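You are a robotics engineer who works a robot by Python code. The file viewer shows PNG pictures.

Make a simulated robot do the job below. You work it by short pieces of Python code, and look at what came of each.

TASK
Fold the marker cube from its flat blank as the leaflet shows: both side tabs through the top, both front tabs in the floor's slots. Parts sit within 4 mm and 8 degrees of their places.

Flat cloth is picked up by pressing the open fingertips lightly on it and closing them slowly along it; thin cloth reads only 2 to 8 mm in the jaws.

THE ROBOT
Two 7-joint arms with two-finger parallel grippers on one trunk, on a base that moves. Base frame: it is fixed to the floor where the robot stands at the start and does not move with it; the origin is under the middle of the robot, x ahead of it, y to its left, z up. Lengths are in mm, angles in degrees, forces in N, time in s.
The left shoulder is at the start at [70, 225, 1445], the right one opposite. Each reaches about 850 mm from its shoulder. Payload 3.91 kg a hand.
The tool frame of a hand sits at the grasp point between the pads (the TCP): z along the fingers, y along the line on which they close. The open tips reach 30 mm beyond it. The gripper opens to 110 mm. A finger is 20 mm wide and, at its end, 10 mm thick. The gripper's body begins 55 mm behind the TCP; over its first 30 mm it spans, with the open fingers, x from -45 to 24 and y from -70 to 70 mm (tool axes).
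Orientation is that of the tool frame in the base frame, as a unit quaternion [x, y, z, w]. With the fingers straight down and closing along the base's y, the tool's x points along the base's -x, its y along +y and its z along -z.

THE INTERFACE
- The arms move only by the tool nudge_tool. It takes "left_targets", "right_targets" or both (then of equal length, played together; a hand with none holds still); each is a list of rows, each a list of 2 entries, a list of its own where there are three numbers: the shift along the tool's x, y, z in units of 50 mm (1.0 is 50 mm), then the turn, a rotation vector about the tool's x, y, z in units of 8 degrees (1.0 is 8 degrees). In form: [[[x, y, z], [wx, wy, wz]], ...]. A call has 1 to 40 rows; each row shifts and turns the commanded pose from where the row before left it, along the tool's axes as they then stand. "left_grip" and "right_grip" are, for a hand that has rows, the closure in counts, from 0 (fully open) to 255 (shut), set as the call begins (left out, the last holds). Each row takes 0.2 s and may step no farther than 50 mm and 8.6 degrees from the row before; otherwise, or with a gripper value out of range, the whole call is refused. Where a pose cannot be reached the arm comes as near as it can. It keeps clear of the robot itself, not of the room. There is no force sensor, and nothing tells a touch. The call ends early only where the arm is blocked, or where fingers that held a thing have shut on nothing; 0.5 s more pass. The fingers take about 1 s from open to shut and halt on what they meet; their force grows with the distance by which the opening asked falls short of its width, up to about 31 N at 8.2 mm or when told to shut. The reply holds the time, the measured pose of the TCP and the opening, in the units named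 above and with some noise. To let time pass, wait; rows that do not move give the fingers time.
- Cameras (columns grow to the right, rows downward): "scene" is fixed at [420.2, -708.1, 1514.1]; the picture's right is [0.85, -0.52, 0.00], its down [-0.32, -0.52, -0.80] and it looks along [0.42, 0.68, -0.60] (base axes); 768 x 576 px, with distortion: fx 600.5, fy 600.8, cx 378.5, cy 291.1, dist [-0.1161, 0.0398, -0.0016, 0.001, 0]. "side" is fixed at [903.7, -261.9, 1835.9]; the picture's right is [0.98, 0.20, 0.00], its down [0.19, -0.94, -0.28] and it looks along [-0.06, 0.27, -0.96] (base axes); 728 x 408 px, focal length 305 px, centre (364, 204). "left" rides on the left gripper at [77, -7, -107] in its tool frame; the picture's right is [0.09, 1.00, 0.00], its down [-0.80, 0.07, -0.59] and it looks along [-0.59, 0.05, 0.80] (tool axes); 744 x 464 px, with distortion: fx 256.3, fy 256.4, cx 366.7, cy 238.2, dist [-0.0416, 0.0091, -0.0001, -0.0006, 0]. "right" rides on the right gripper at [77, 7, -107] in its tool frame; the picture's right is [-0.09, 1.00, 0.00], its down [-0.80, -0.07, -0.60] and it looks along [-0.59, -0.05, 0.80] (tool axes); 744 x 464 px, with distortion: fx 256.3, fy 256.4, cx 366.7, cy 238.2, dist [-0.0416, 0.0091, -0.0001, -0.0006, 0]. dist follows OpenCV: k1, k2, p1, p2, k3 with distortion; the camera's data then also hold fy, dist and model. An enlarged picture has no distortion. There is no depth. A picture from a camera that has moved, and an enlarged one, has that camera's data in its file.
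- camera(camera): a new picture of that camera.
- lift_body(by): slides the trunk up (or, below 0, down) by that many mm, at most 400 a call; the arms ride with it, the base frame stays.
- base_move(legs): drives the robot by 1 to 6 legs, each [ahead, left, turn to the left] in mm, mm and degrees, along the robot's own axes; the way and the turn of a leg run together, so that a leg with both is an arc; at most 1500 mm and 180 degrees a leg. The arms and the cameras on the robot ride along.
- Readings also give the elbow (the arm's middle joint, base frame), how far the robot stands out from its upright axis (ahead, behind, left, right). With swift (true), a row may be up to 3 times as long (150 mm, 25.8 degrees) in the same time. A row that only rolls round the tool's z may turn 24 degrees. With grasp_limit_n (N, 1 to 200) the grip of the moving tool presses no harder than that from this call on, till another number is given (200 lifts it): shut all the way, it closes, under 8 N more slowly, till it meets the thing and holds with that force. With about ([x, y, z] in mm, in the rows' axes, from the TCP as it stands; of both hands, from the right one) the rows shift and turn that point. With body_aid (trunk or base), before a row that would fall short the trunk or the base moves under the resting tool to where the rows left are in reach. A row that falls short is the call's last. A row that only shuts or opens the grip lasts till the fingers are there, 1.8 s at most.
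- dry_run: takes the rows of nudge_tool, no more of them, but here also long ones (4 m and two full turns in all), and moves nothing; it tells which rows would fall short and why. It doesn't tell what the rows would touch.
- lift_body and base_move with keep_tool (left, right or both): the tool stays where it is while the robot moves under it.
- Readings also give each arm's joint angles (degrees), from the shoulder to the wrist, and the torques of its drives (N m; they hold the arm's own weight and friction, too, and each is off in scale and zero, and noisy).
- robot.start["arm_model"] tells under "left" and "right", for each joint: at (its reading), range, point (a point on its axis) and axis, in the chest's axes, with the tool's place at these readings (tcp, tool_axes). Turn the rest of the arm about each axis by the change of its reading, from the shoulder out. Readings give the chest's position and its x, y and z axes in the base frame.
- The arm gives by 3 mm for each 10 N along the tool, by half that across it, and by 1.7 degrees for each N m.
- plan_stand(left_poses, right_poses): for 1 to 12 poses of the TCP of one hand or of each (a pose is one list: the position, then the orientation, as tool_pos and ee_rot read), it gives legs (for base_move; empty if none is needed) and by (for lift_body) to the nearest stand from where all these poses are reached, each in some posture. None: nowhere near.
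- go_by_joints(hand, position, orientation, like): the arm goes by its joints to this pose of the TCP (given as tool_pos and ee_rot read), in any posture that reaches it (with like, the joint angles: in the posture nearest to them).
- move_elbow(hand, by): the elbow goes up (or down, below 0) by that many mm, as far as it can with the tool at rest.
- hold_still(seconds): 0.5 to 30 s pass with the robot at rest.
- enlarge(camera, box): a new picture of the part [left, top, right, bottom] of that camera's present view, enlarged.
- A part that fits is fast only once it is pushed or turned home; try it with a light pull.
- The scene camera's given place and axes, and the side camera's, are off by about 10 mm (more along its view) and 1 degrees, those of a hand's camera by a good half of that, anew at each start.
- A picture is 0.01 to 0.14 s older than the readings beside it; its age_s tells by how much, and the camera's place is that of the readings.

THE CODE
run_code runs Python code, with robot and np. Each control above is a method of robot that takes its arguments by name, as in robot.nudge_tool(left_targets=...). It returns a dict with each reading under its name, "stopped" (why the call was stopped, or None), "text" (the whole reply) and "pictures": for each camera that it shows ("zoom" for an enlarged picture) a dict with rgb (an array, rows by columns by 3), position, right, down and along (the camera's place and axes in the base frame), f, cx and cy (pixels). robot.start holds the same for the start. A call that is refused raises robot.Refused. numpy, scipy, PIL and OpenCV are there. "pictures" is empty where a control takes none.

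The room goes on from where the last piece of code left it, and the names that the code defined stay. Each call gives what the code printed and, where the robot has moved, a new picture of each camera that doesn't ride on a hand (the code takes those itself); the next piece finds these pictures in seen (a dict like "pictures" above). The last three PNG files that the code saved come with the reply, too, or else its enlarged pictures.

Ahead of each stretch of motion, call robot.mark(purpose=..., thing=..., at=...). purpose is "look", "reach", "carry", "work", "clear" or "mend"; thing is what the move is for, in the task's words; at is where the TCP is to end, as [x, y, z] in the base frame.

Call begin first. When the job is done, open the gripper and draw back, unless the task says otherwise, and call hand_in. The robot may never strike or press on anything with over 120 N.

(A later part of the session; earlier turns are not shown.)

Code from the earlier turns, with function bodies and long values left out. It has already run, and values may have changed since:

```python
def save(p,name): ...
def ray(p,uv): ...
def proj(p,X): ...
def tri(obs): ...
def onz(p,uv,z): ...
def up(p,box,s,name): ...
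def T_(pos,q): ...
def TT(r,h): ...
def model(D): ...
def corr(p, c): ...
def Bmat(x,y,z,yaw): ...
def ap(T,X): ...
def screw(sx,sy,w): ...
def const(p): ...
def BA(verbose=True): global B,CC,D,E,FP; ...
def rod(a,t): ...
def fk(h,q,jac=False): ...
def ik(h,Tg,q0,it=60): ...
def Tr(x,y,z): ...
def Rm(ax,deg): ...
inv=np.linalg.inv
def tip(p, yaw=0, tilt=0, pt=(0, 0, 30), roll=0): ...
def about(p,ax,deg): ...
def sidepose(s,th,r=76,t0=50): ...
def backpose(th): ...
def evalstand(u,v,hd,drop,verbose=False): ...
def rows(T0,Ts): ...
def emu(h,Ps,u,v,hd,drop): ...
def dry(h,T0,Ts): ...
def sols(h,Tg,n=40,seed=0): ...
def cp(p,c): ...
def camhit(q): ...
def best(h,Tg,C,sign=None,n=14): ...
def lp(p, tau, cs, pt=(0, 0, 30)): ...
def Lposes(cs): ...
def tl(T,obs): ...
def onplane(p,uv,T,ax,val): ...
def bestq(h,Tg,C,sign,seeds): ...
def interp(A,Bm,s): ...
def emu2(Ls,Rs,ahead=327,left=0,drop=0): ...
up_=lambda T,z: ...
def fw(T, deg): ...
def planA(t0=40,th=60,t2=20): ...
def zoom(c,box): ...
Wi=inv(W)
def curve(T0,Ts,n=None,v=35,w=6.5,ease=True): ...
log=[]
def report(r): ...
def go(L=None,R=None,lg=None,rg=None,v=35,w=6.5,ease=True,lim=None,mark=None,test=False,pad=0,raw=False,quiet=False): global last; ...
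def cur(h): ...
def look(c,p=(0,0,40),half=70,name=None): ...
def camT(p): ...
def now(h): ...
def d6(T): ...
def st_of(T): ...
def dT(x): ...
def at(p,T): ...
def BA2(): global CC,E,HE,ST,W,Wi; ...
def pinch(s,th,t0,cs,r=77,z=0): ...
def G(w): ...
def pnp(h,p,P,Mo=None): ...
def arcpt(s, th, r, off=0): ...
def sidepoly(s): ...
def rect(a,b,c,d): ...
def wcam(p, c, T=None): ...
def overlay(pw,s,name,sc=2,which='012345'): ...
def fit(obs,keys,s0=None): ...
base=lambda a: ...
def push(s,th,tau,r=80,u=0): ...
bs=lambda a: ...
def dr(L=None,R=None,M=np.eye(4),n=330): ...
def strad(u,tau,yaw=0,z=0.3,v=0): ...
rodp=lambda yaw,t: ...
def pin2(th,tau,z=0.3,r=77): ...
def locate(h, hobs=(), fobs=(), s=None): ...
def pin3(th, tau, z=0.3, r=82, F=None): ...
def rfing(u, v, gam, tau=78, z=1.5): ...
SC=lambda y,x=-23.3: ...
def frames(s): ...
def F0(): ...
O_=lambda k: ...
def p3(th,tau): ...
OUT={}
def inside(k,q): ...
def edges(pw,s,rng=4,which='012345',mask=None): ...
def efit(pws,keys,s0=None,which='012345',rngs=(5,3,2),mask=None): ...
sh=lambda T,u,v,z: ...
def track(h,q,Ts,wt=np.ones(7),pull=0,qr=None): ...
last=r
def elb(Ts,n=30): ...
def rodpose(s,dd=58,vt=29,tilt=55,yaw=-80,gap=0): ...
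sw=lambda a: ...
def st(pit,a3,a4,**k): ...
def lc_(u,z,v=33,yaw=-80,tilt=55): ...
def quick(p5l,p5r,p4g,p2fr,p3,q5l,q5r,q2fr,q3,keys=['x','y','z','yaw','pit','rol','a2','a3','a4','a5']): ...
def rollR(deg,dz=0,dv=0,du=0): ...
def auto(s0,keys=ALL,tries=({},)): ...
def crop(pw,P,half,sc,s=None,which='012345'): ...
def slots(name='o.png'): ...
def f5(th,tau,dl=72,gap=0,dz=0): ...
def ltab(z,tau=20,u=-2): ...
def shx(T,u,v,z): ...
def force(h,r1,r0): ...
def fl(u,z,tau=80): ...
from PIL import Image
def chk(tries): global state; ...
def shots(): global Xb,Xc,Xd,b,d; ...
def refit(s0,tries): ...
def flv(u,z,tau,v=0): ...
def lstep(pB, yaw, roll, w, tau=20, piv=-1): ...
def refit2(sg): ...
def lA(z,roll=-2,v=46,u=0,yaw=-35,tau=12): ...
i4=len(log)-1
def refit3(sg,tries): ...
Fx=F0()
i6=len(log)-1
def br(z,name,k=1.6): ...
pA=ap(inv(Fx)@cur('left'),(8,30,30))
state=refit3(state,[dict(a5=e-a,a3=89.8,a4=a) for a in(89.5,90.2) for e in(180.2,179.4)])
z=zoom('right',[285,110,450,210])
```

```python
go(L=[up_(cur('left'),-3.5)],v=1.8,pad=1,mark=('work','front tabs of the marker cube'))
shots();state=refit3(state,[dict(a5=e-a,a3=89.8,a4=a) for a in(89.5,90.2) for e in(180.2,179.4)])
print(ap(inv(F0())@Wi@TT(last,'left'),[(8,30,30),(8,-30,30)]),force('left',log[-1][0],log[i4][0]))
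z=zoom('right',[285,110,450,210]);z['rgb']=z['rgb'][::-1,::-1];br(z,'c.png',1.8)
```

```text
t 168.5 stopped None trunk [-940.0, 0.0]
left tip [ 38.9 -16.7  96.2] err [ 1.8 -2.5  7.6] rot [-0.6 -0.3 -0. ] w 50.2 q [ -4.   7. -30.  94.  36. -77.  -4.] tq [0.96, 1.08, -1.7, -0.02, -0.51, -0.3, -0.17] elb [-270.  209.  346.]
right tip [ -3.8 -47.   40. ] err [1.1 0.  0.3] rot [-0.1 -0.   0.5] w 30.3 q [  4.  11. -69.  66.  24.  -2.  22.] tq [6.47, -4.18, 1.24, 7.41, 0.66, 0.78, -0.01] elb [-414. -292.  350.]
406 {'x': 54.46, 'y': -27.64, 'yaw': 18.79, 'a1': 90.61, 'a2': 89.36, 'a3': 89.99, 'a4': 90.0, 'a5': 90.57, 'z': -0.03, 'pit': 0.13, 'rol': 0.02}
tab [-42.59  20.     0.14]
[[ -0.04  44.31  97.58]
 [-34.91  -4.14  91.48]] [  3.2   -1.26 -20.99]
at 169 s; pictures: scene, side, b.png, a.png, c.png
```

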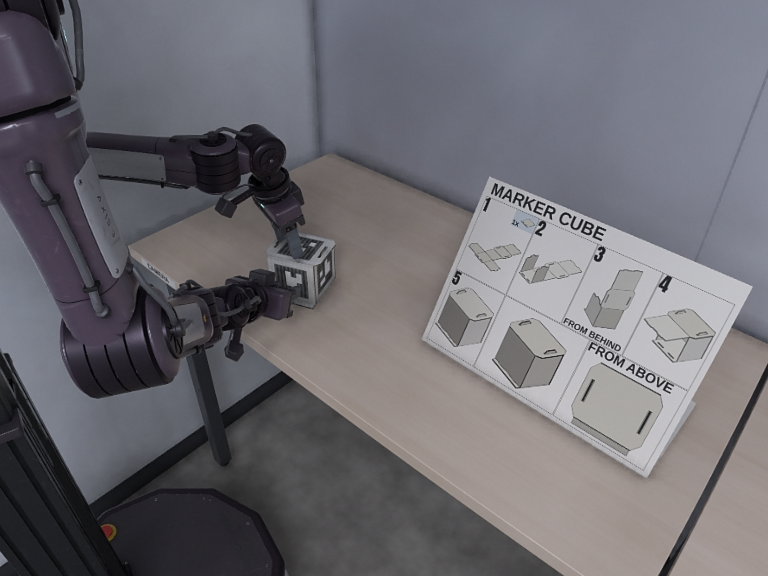

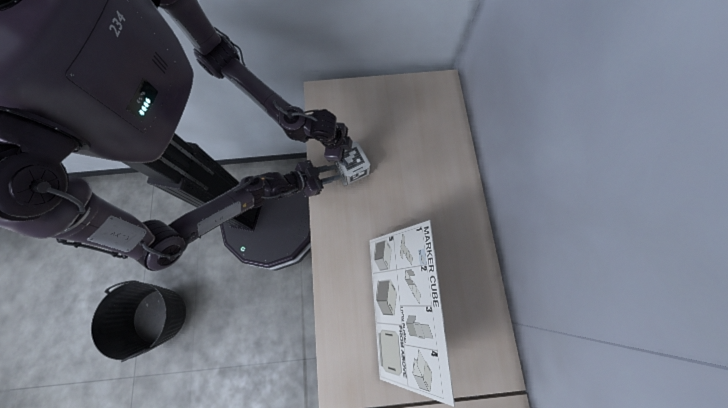

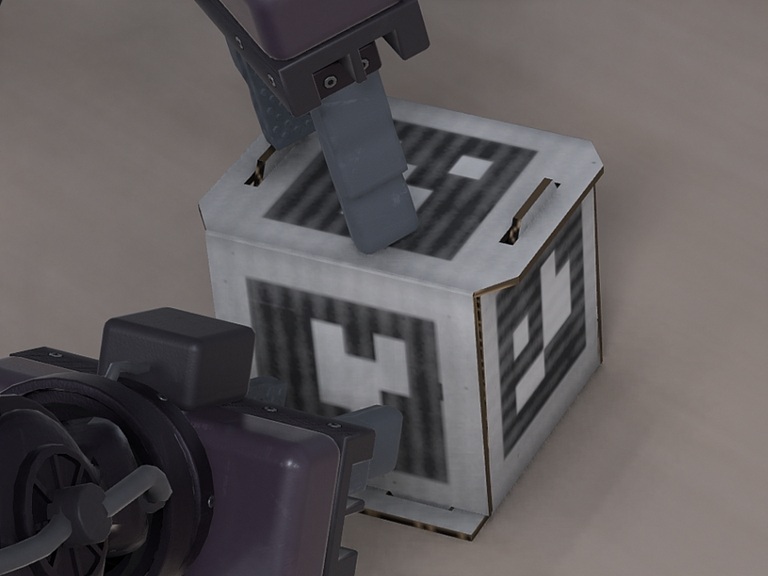

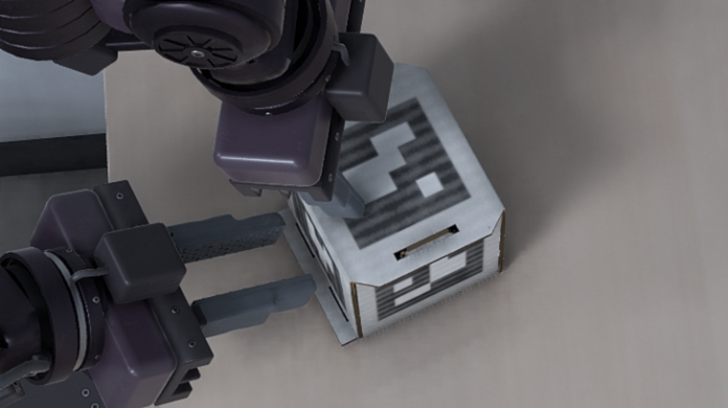

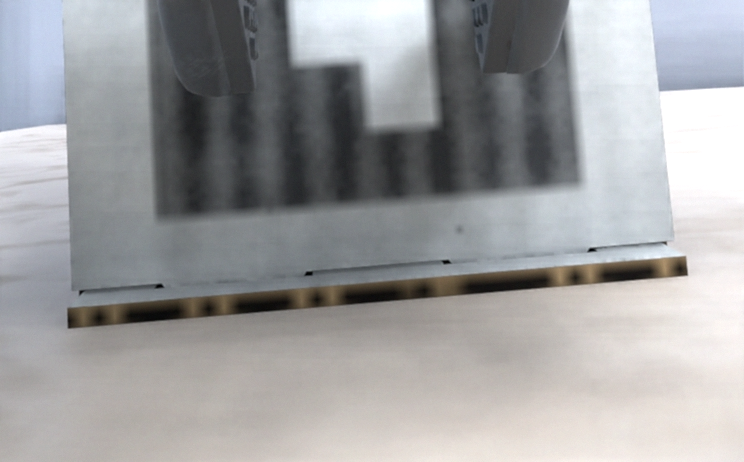

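```python
go(L=[shx(cur('left'),.5,-1.5,13.5)],v=4,mark=('clear','marker cube'))
shots();state=refit3(state,[dict(a5=e-a,a3=89.8,a4=a) for a in(89,90.2) for e in(180.2,179.4)])
print(ap(inv(F0())@Wi@TT(last,'left'),[(8,30,30),(8,-30,30)]),force('left',log[-1][0],log[i4][0]))
z=zoom('right',[285,110,450,210]);z['rgb']=z['rgb'][::-1,::-1];br(z,'c.png',1.8)
```

```text
t 169.8 stopped None trunk [-940.0, 0.0]
left tip [ 38.2 -16.3 101.9] err [ 0.3 -0.8 -0.3] rot [ 0.  -0.2  0.3] w 50.1 q [ -4.   8. -31.  95.  38. -79.  -3.] tq [7.07, 0.38, -0.24, 7.46, 0.01, -0.08, -0.22] elb [-270.  212.  347.]
right tip [ -3.4 -48.   40.2] err [ 1.4 -1.   0.5] rot [-0.1  0.1  0.5] w 30.3 q [  3.  11. -69.  66.  24.  -2.  22.] tq [5.43, -3.73, 1.22, 7.58, 0.72, 0.86, 0.0] elb [-412. -290.  348.]
406 {'x': 54.67, 'y': -27.65, 'yaw': 18.81, 'a1': 90.58, 'a2': 89.33, 'a3': 89.98, 'a4': 90.16, 'a5': 90.46, 'z': 0.12, 'pit': 0.1, 'rol': -0.0}
tab [-42.5  20.   -0.1]
[[ -0.83  45.06 103.5 ]
 [-35.43  -3.5   96.83]] [1.2  3.45 2.67]
at 170 s; pictures: scene, side, b.png, a.png, c.png
```

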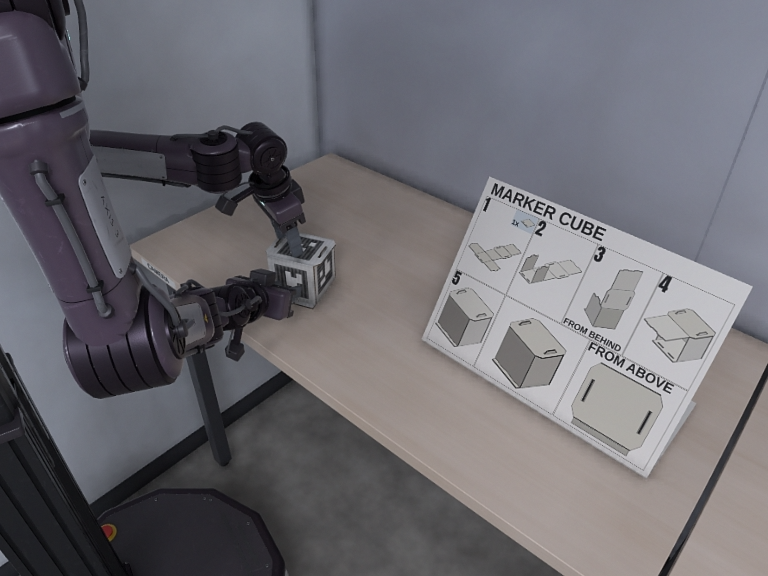

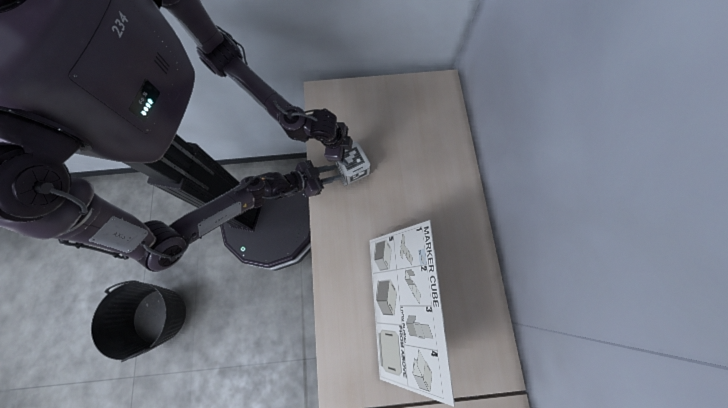

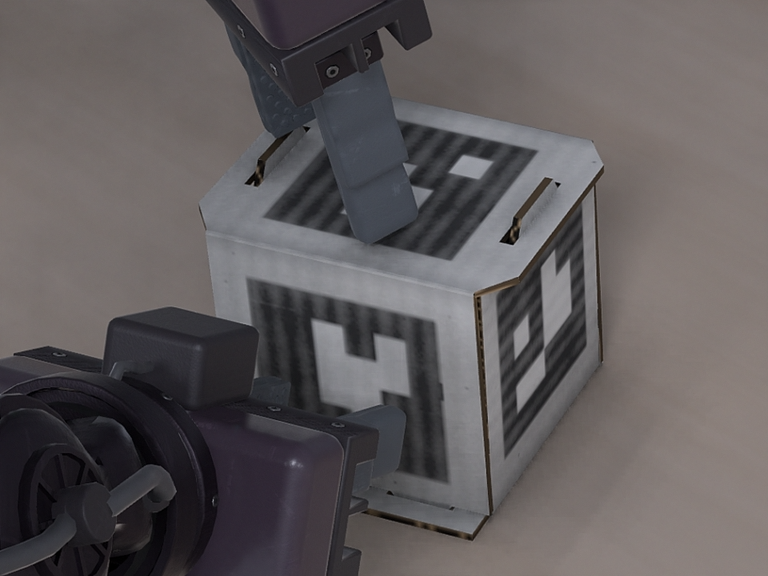

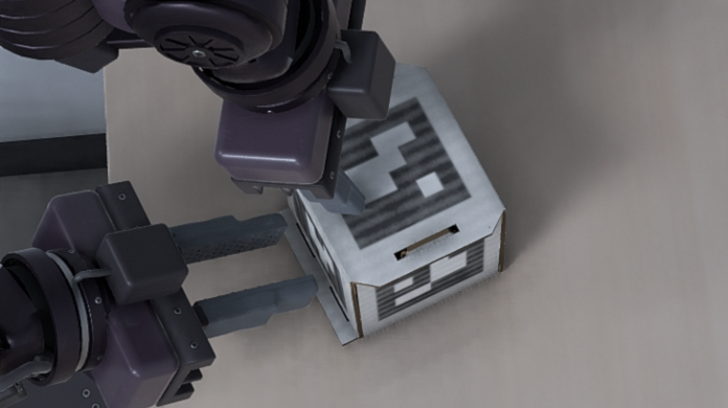

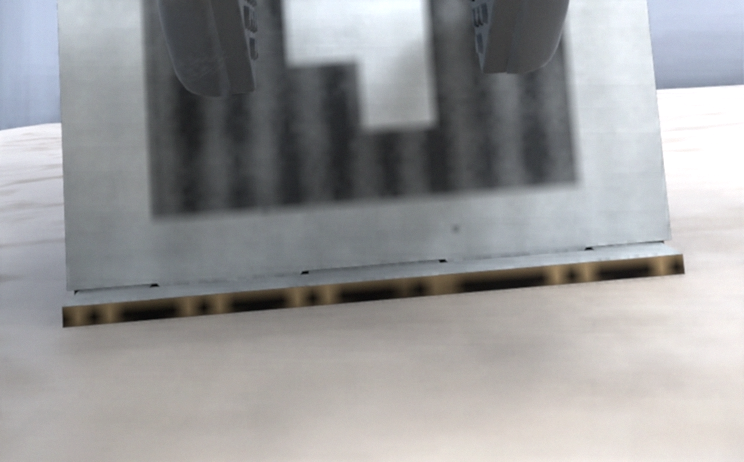

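```python
L0=cur('left');R0=cur('right')
Ls=[shx(L0,-3,3,35),shx(L0,-35,50,115)];Rs=[shx(R0,-35,-2,12),shx(R0,-110,-35,65)]
elb(Ls)
go(L=Ls,R=Rs,lg=0,rg=0,v=30,mark=('clear','marker cube','right'))
shots();state=refit3(state,[{}])
look('right',ap(F0(),(-45,0,45)),80,'c.png');Image.open('c.png').rotate(180).save('c.png')
```

```text
max elbow v 308 max J5 v 42 [ -3.  30. -43. 123.  45. -99.   6.]
t 171.5 stopped None trunk [-940.0, 0.0]
left tip [-11.3  19.7 215.2] err [-0.5 -1.6 -2. ] rot [-0.  -0.4  0.3] w 109.8 q [ -2.  31. -44. 123.  45. -99.   7.] tq [5.81, 2.72, 2.43, 6.6, -0.16, -0.13, -0.31] elb [-224.  312.  380.]
right tip [ -97.1 -114.   104.8] err [1.4 0.4 0.1] rot [-0.1  0.4  0.4] w 110.0 q [ -6.  36. -71.  97.  29.  -7.  21.] tq [3.44, 0.71, 1.31, 7.61, 0.72, 0.85, -0.03] elb [-496. -389.  394.]
530 {'x': 54.72, 'y': -27.61, 'yaw': 18.83, 'a1': 90.58, 'a2': 89.35, 'a3': 90.03, 'a4': 90.05, 'a5': 90.53, 'z': 0.15, 'pit': 0.07, 'rol': 0.03}
tab [-42.58  20.    -0.  ]
at 171 s; pictures: scene, side, b.png, a.png, c.png
```

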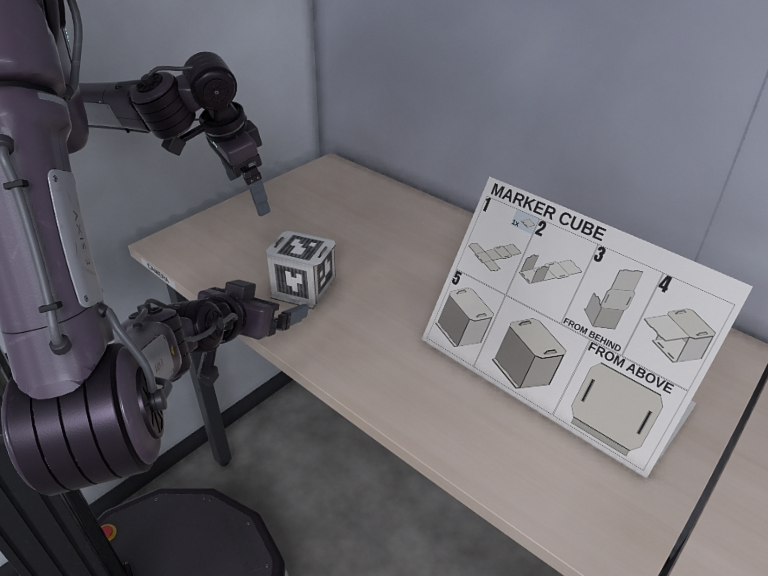

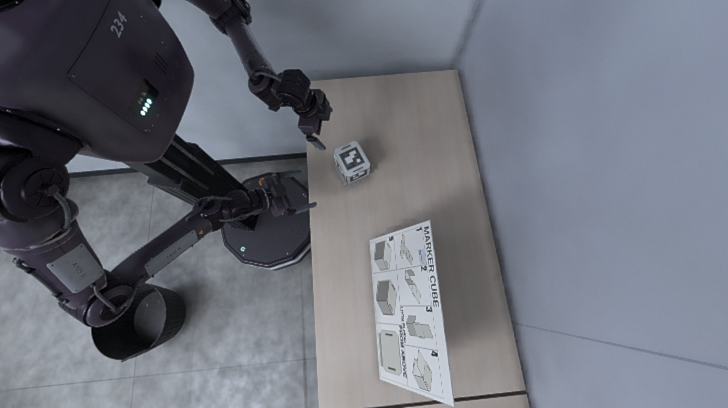

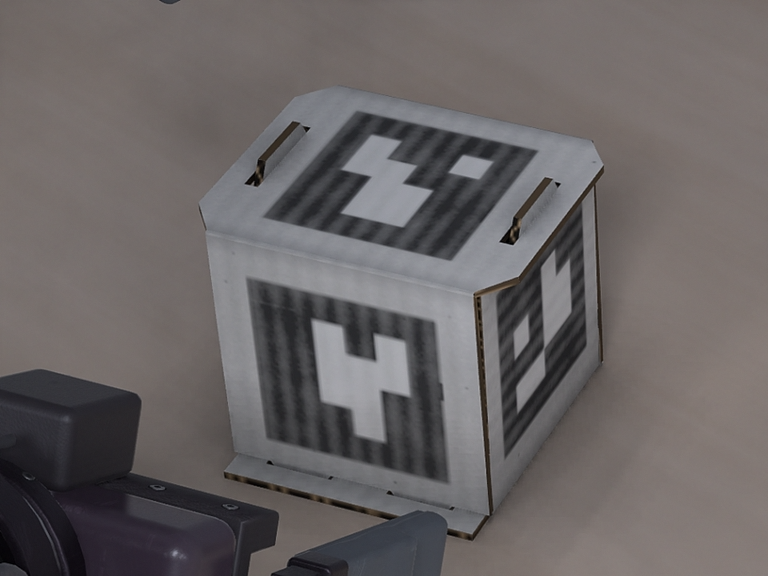

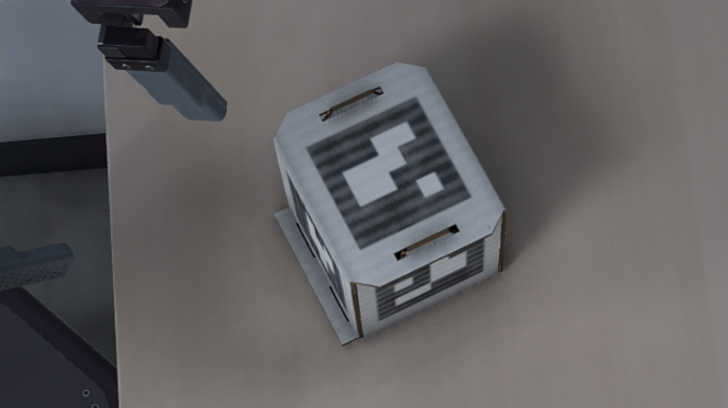

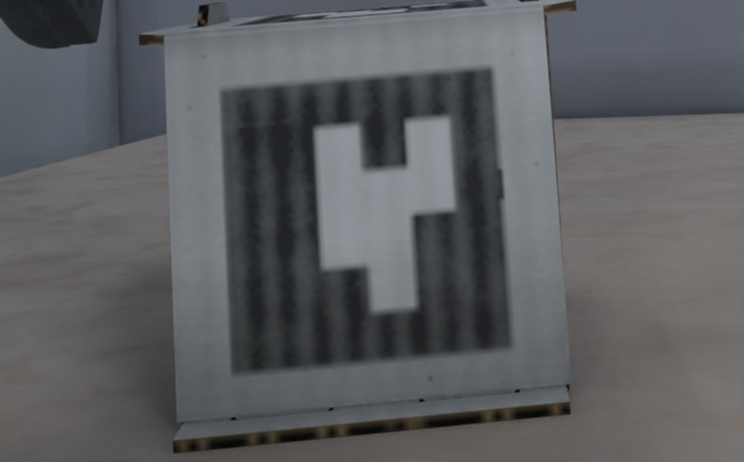

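```python
robot.hold_still(seconds=4)
shots();state=refit3(state,[{}])
F=frames(state);Fi=frames(dict(state,a1=90,a2=90,a3=90,a4=90,a5=90))
for k in '12345':
    P=[(*q,1.5) for q in OUT[k]];print(k,'largest corner offset mm',np.linalg.norm(ap(F[k],P)-ap(Fi[k],P),axis=1).max().round(2))
```

```text
528 {'x': 54.73, 'y': -27.59, 'yaw': 18.83, 'a1': 90.58, 'a2': 89.36, 'a3': 90.03, 'a4': 90.04, 'a5': 90.53, 'z': 0.14, 'pit': 0.06, 'rol': 0.03}
tab [-42.59  20.     0.01]
1 largest corner offset mm 0.98
2 largest corner offset mm 1.09
3 largest corner offset mm 0.05
4 largest corner offset mm 0.12
5 largest corner offset mm 0.92
at 175 s; pictures: scene, side, b.png, a.png
```

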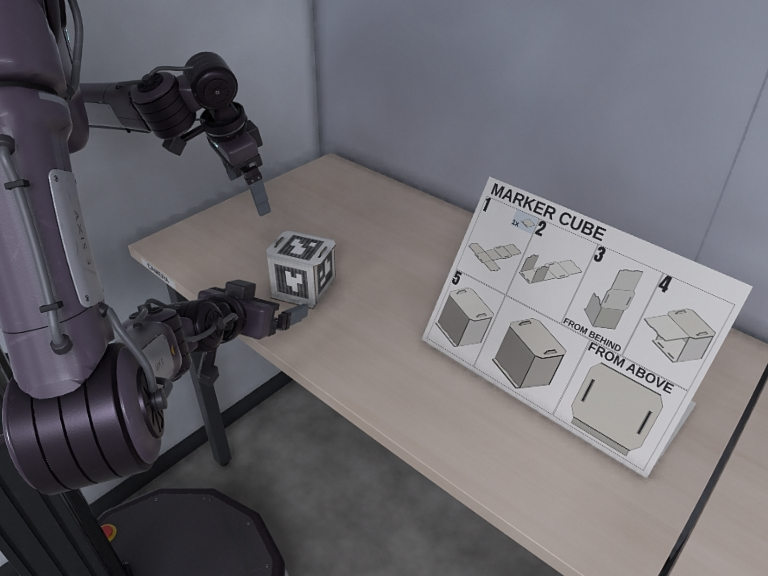

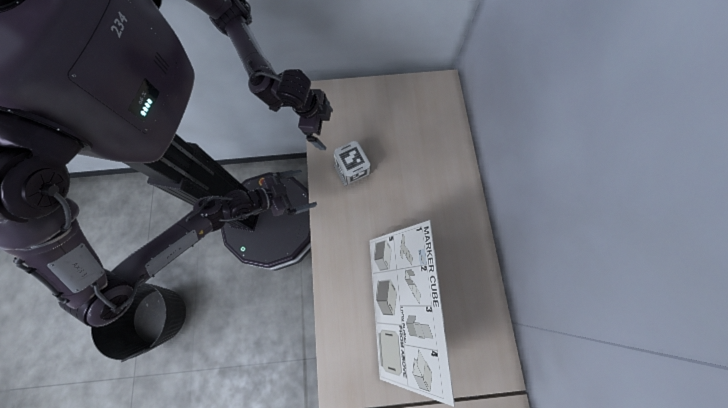

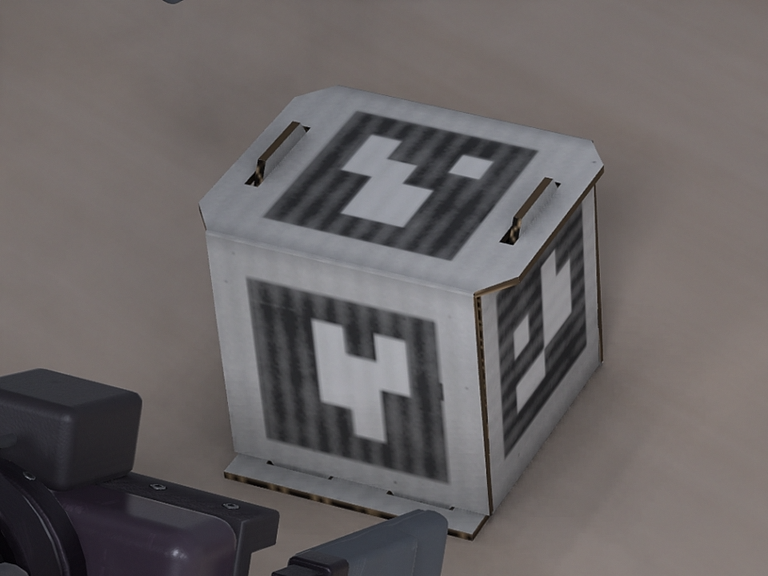

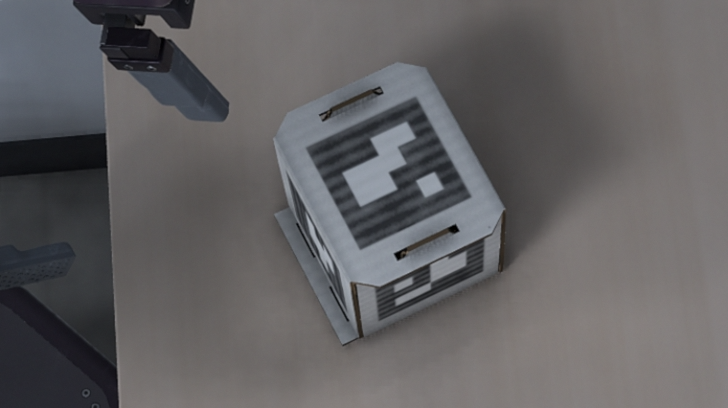

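Request:
hand_in()

```text
Handed in.
```

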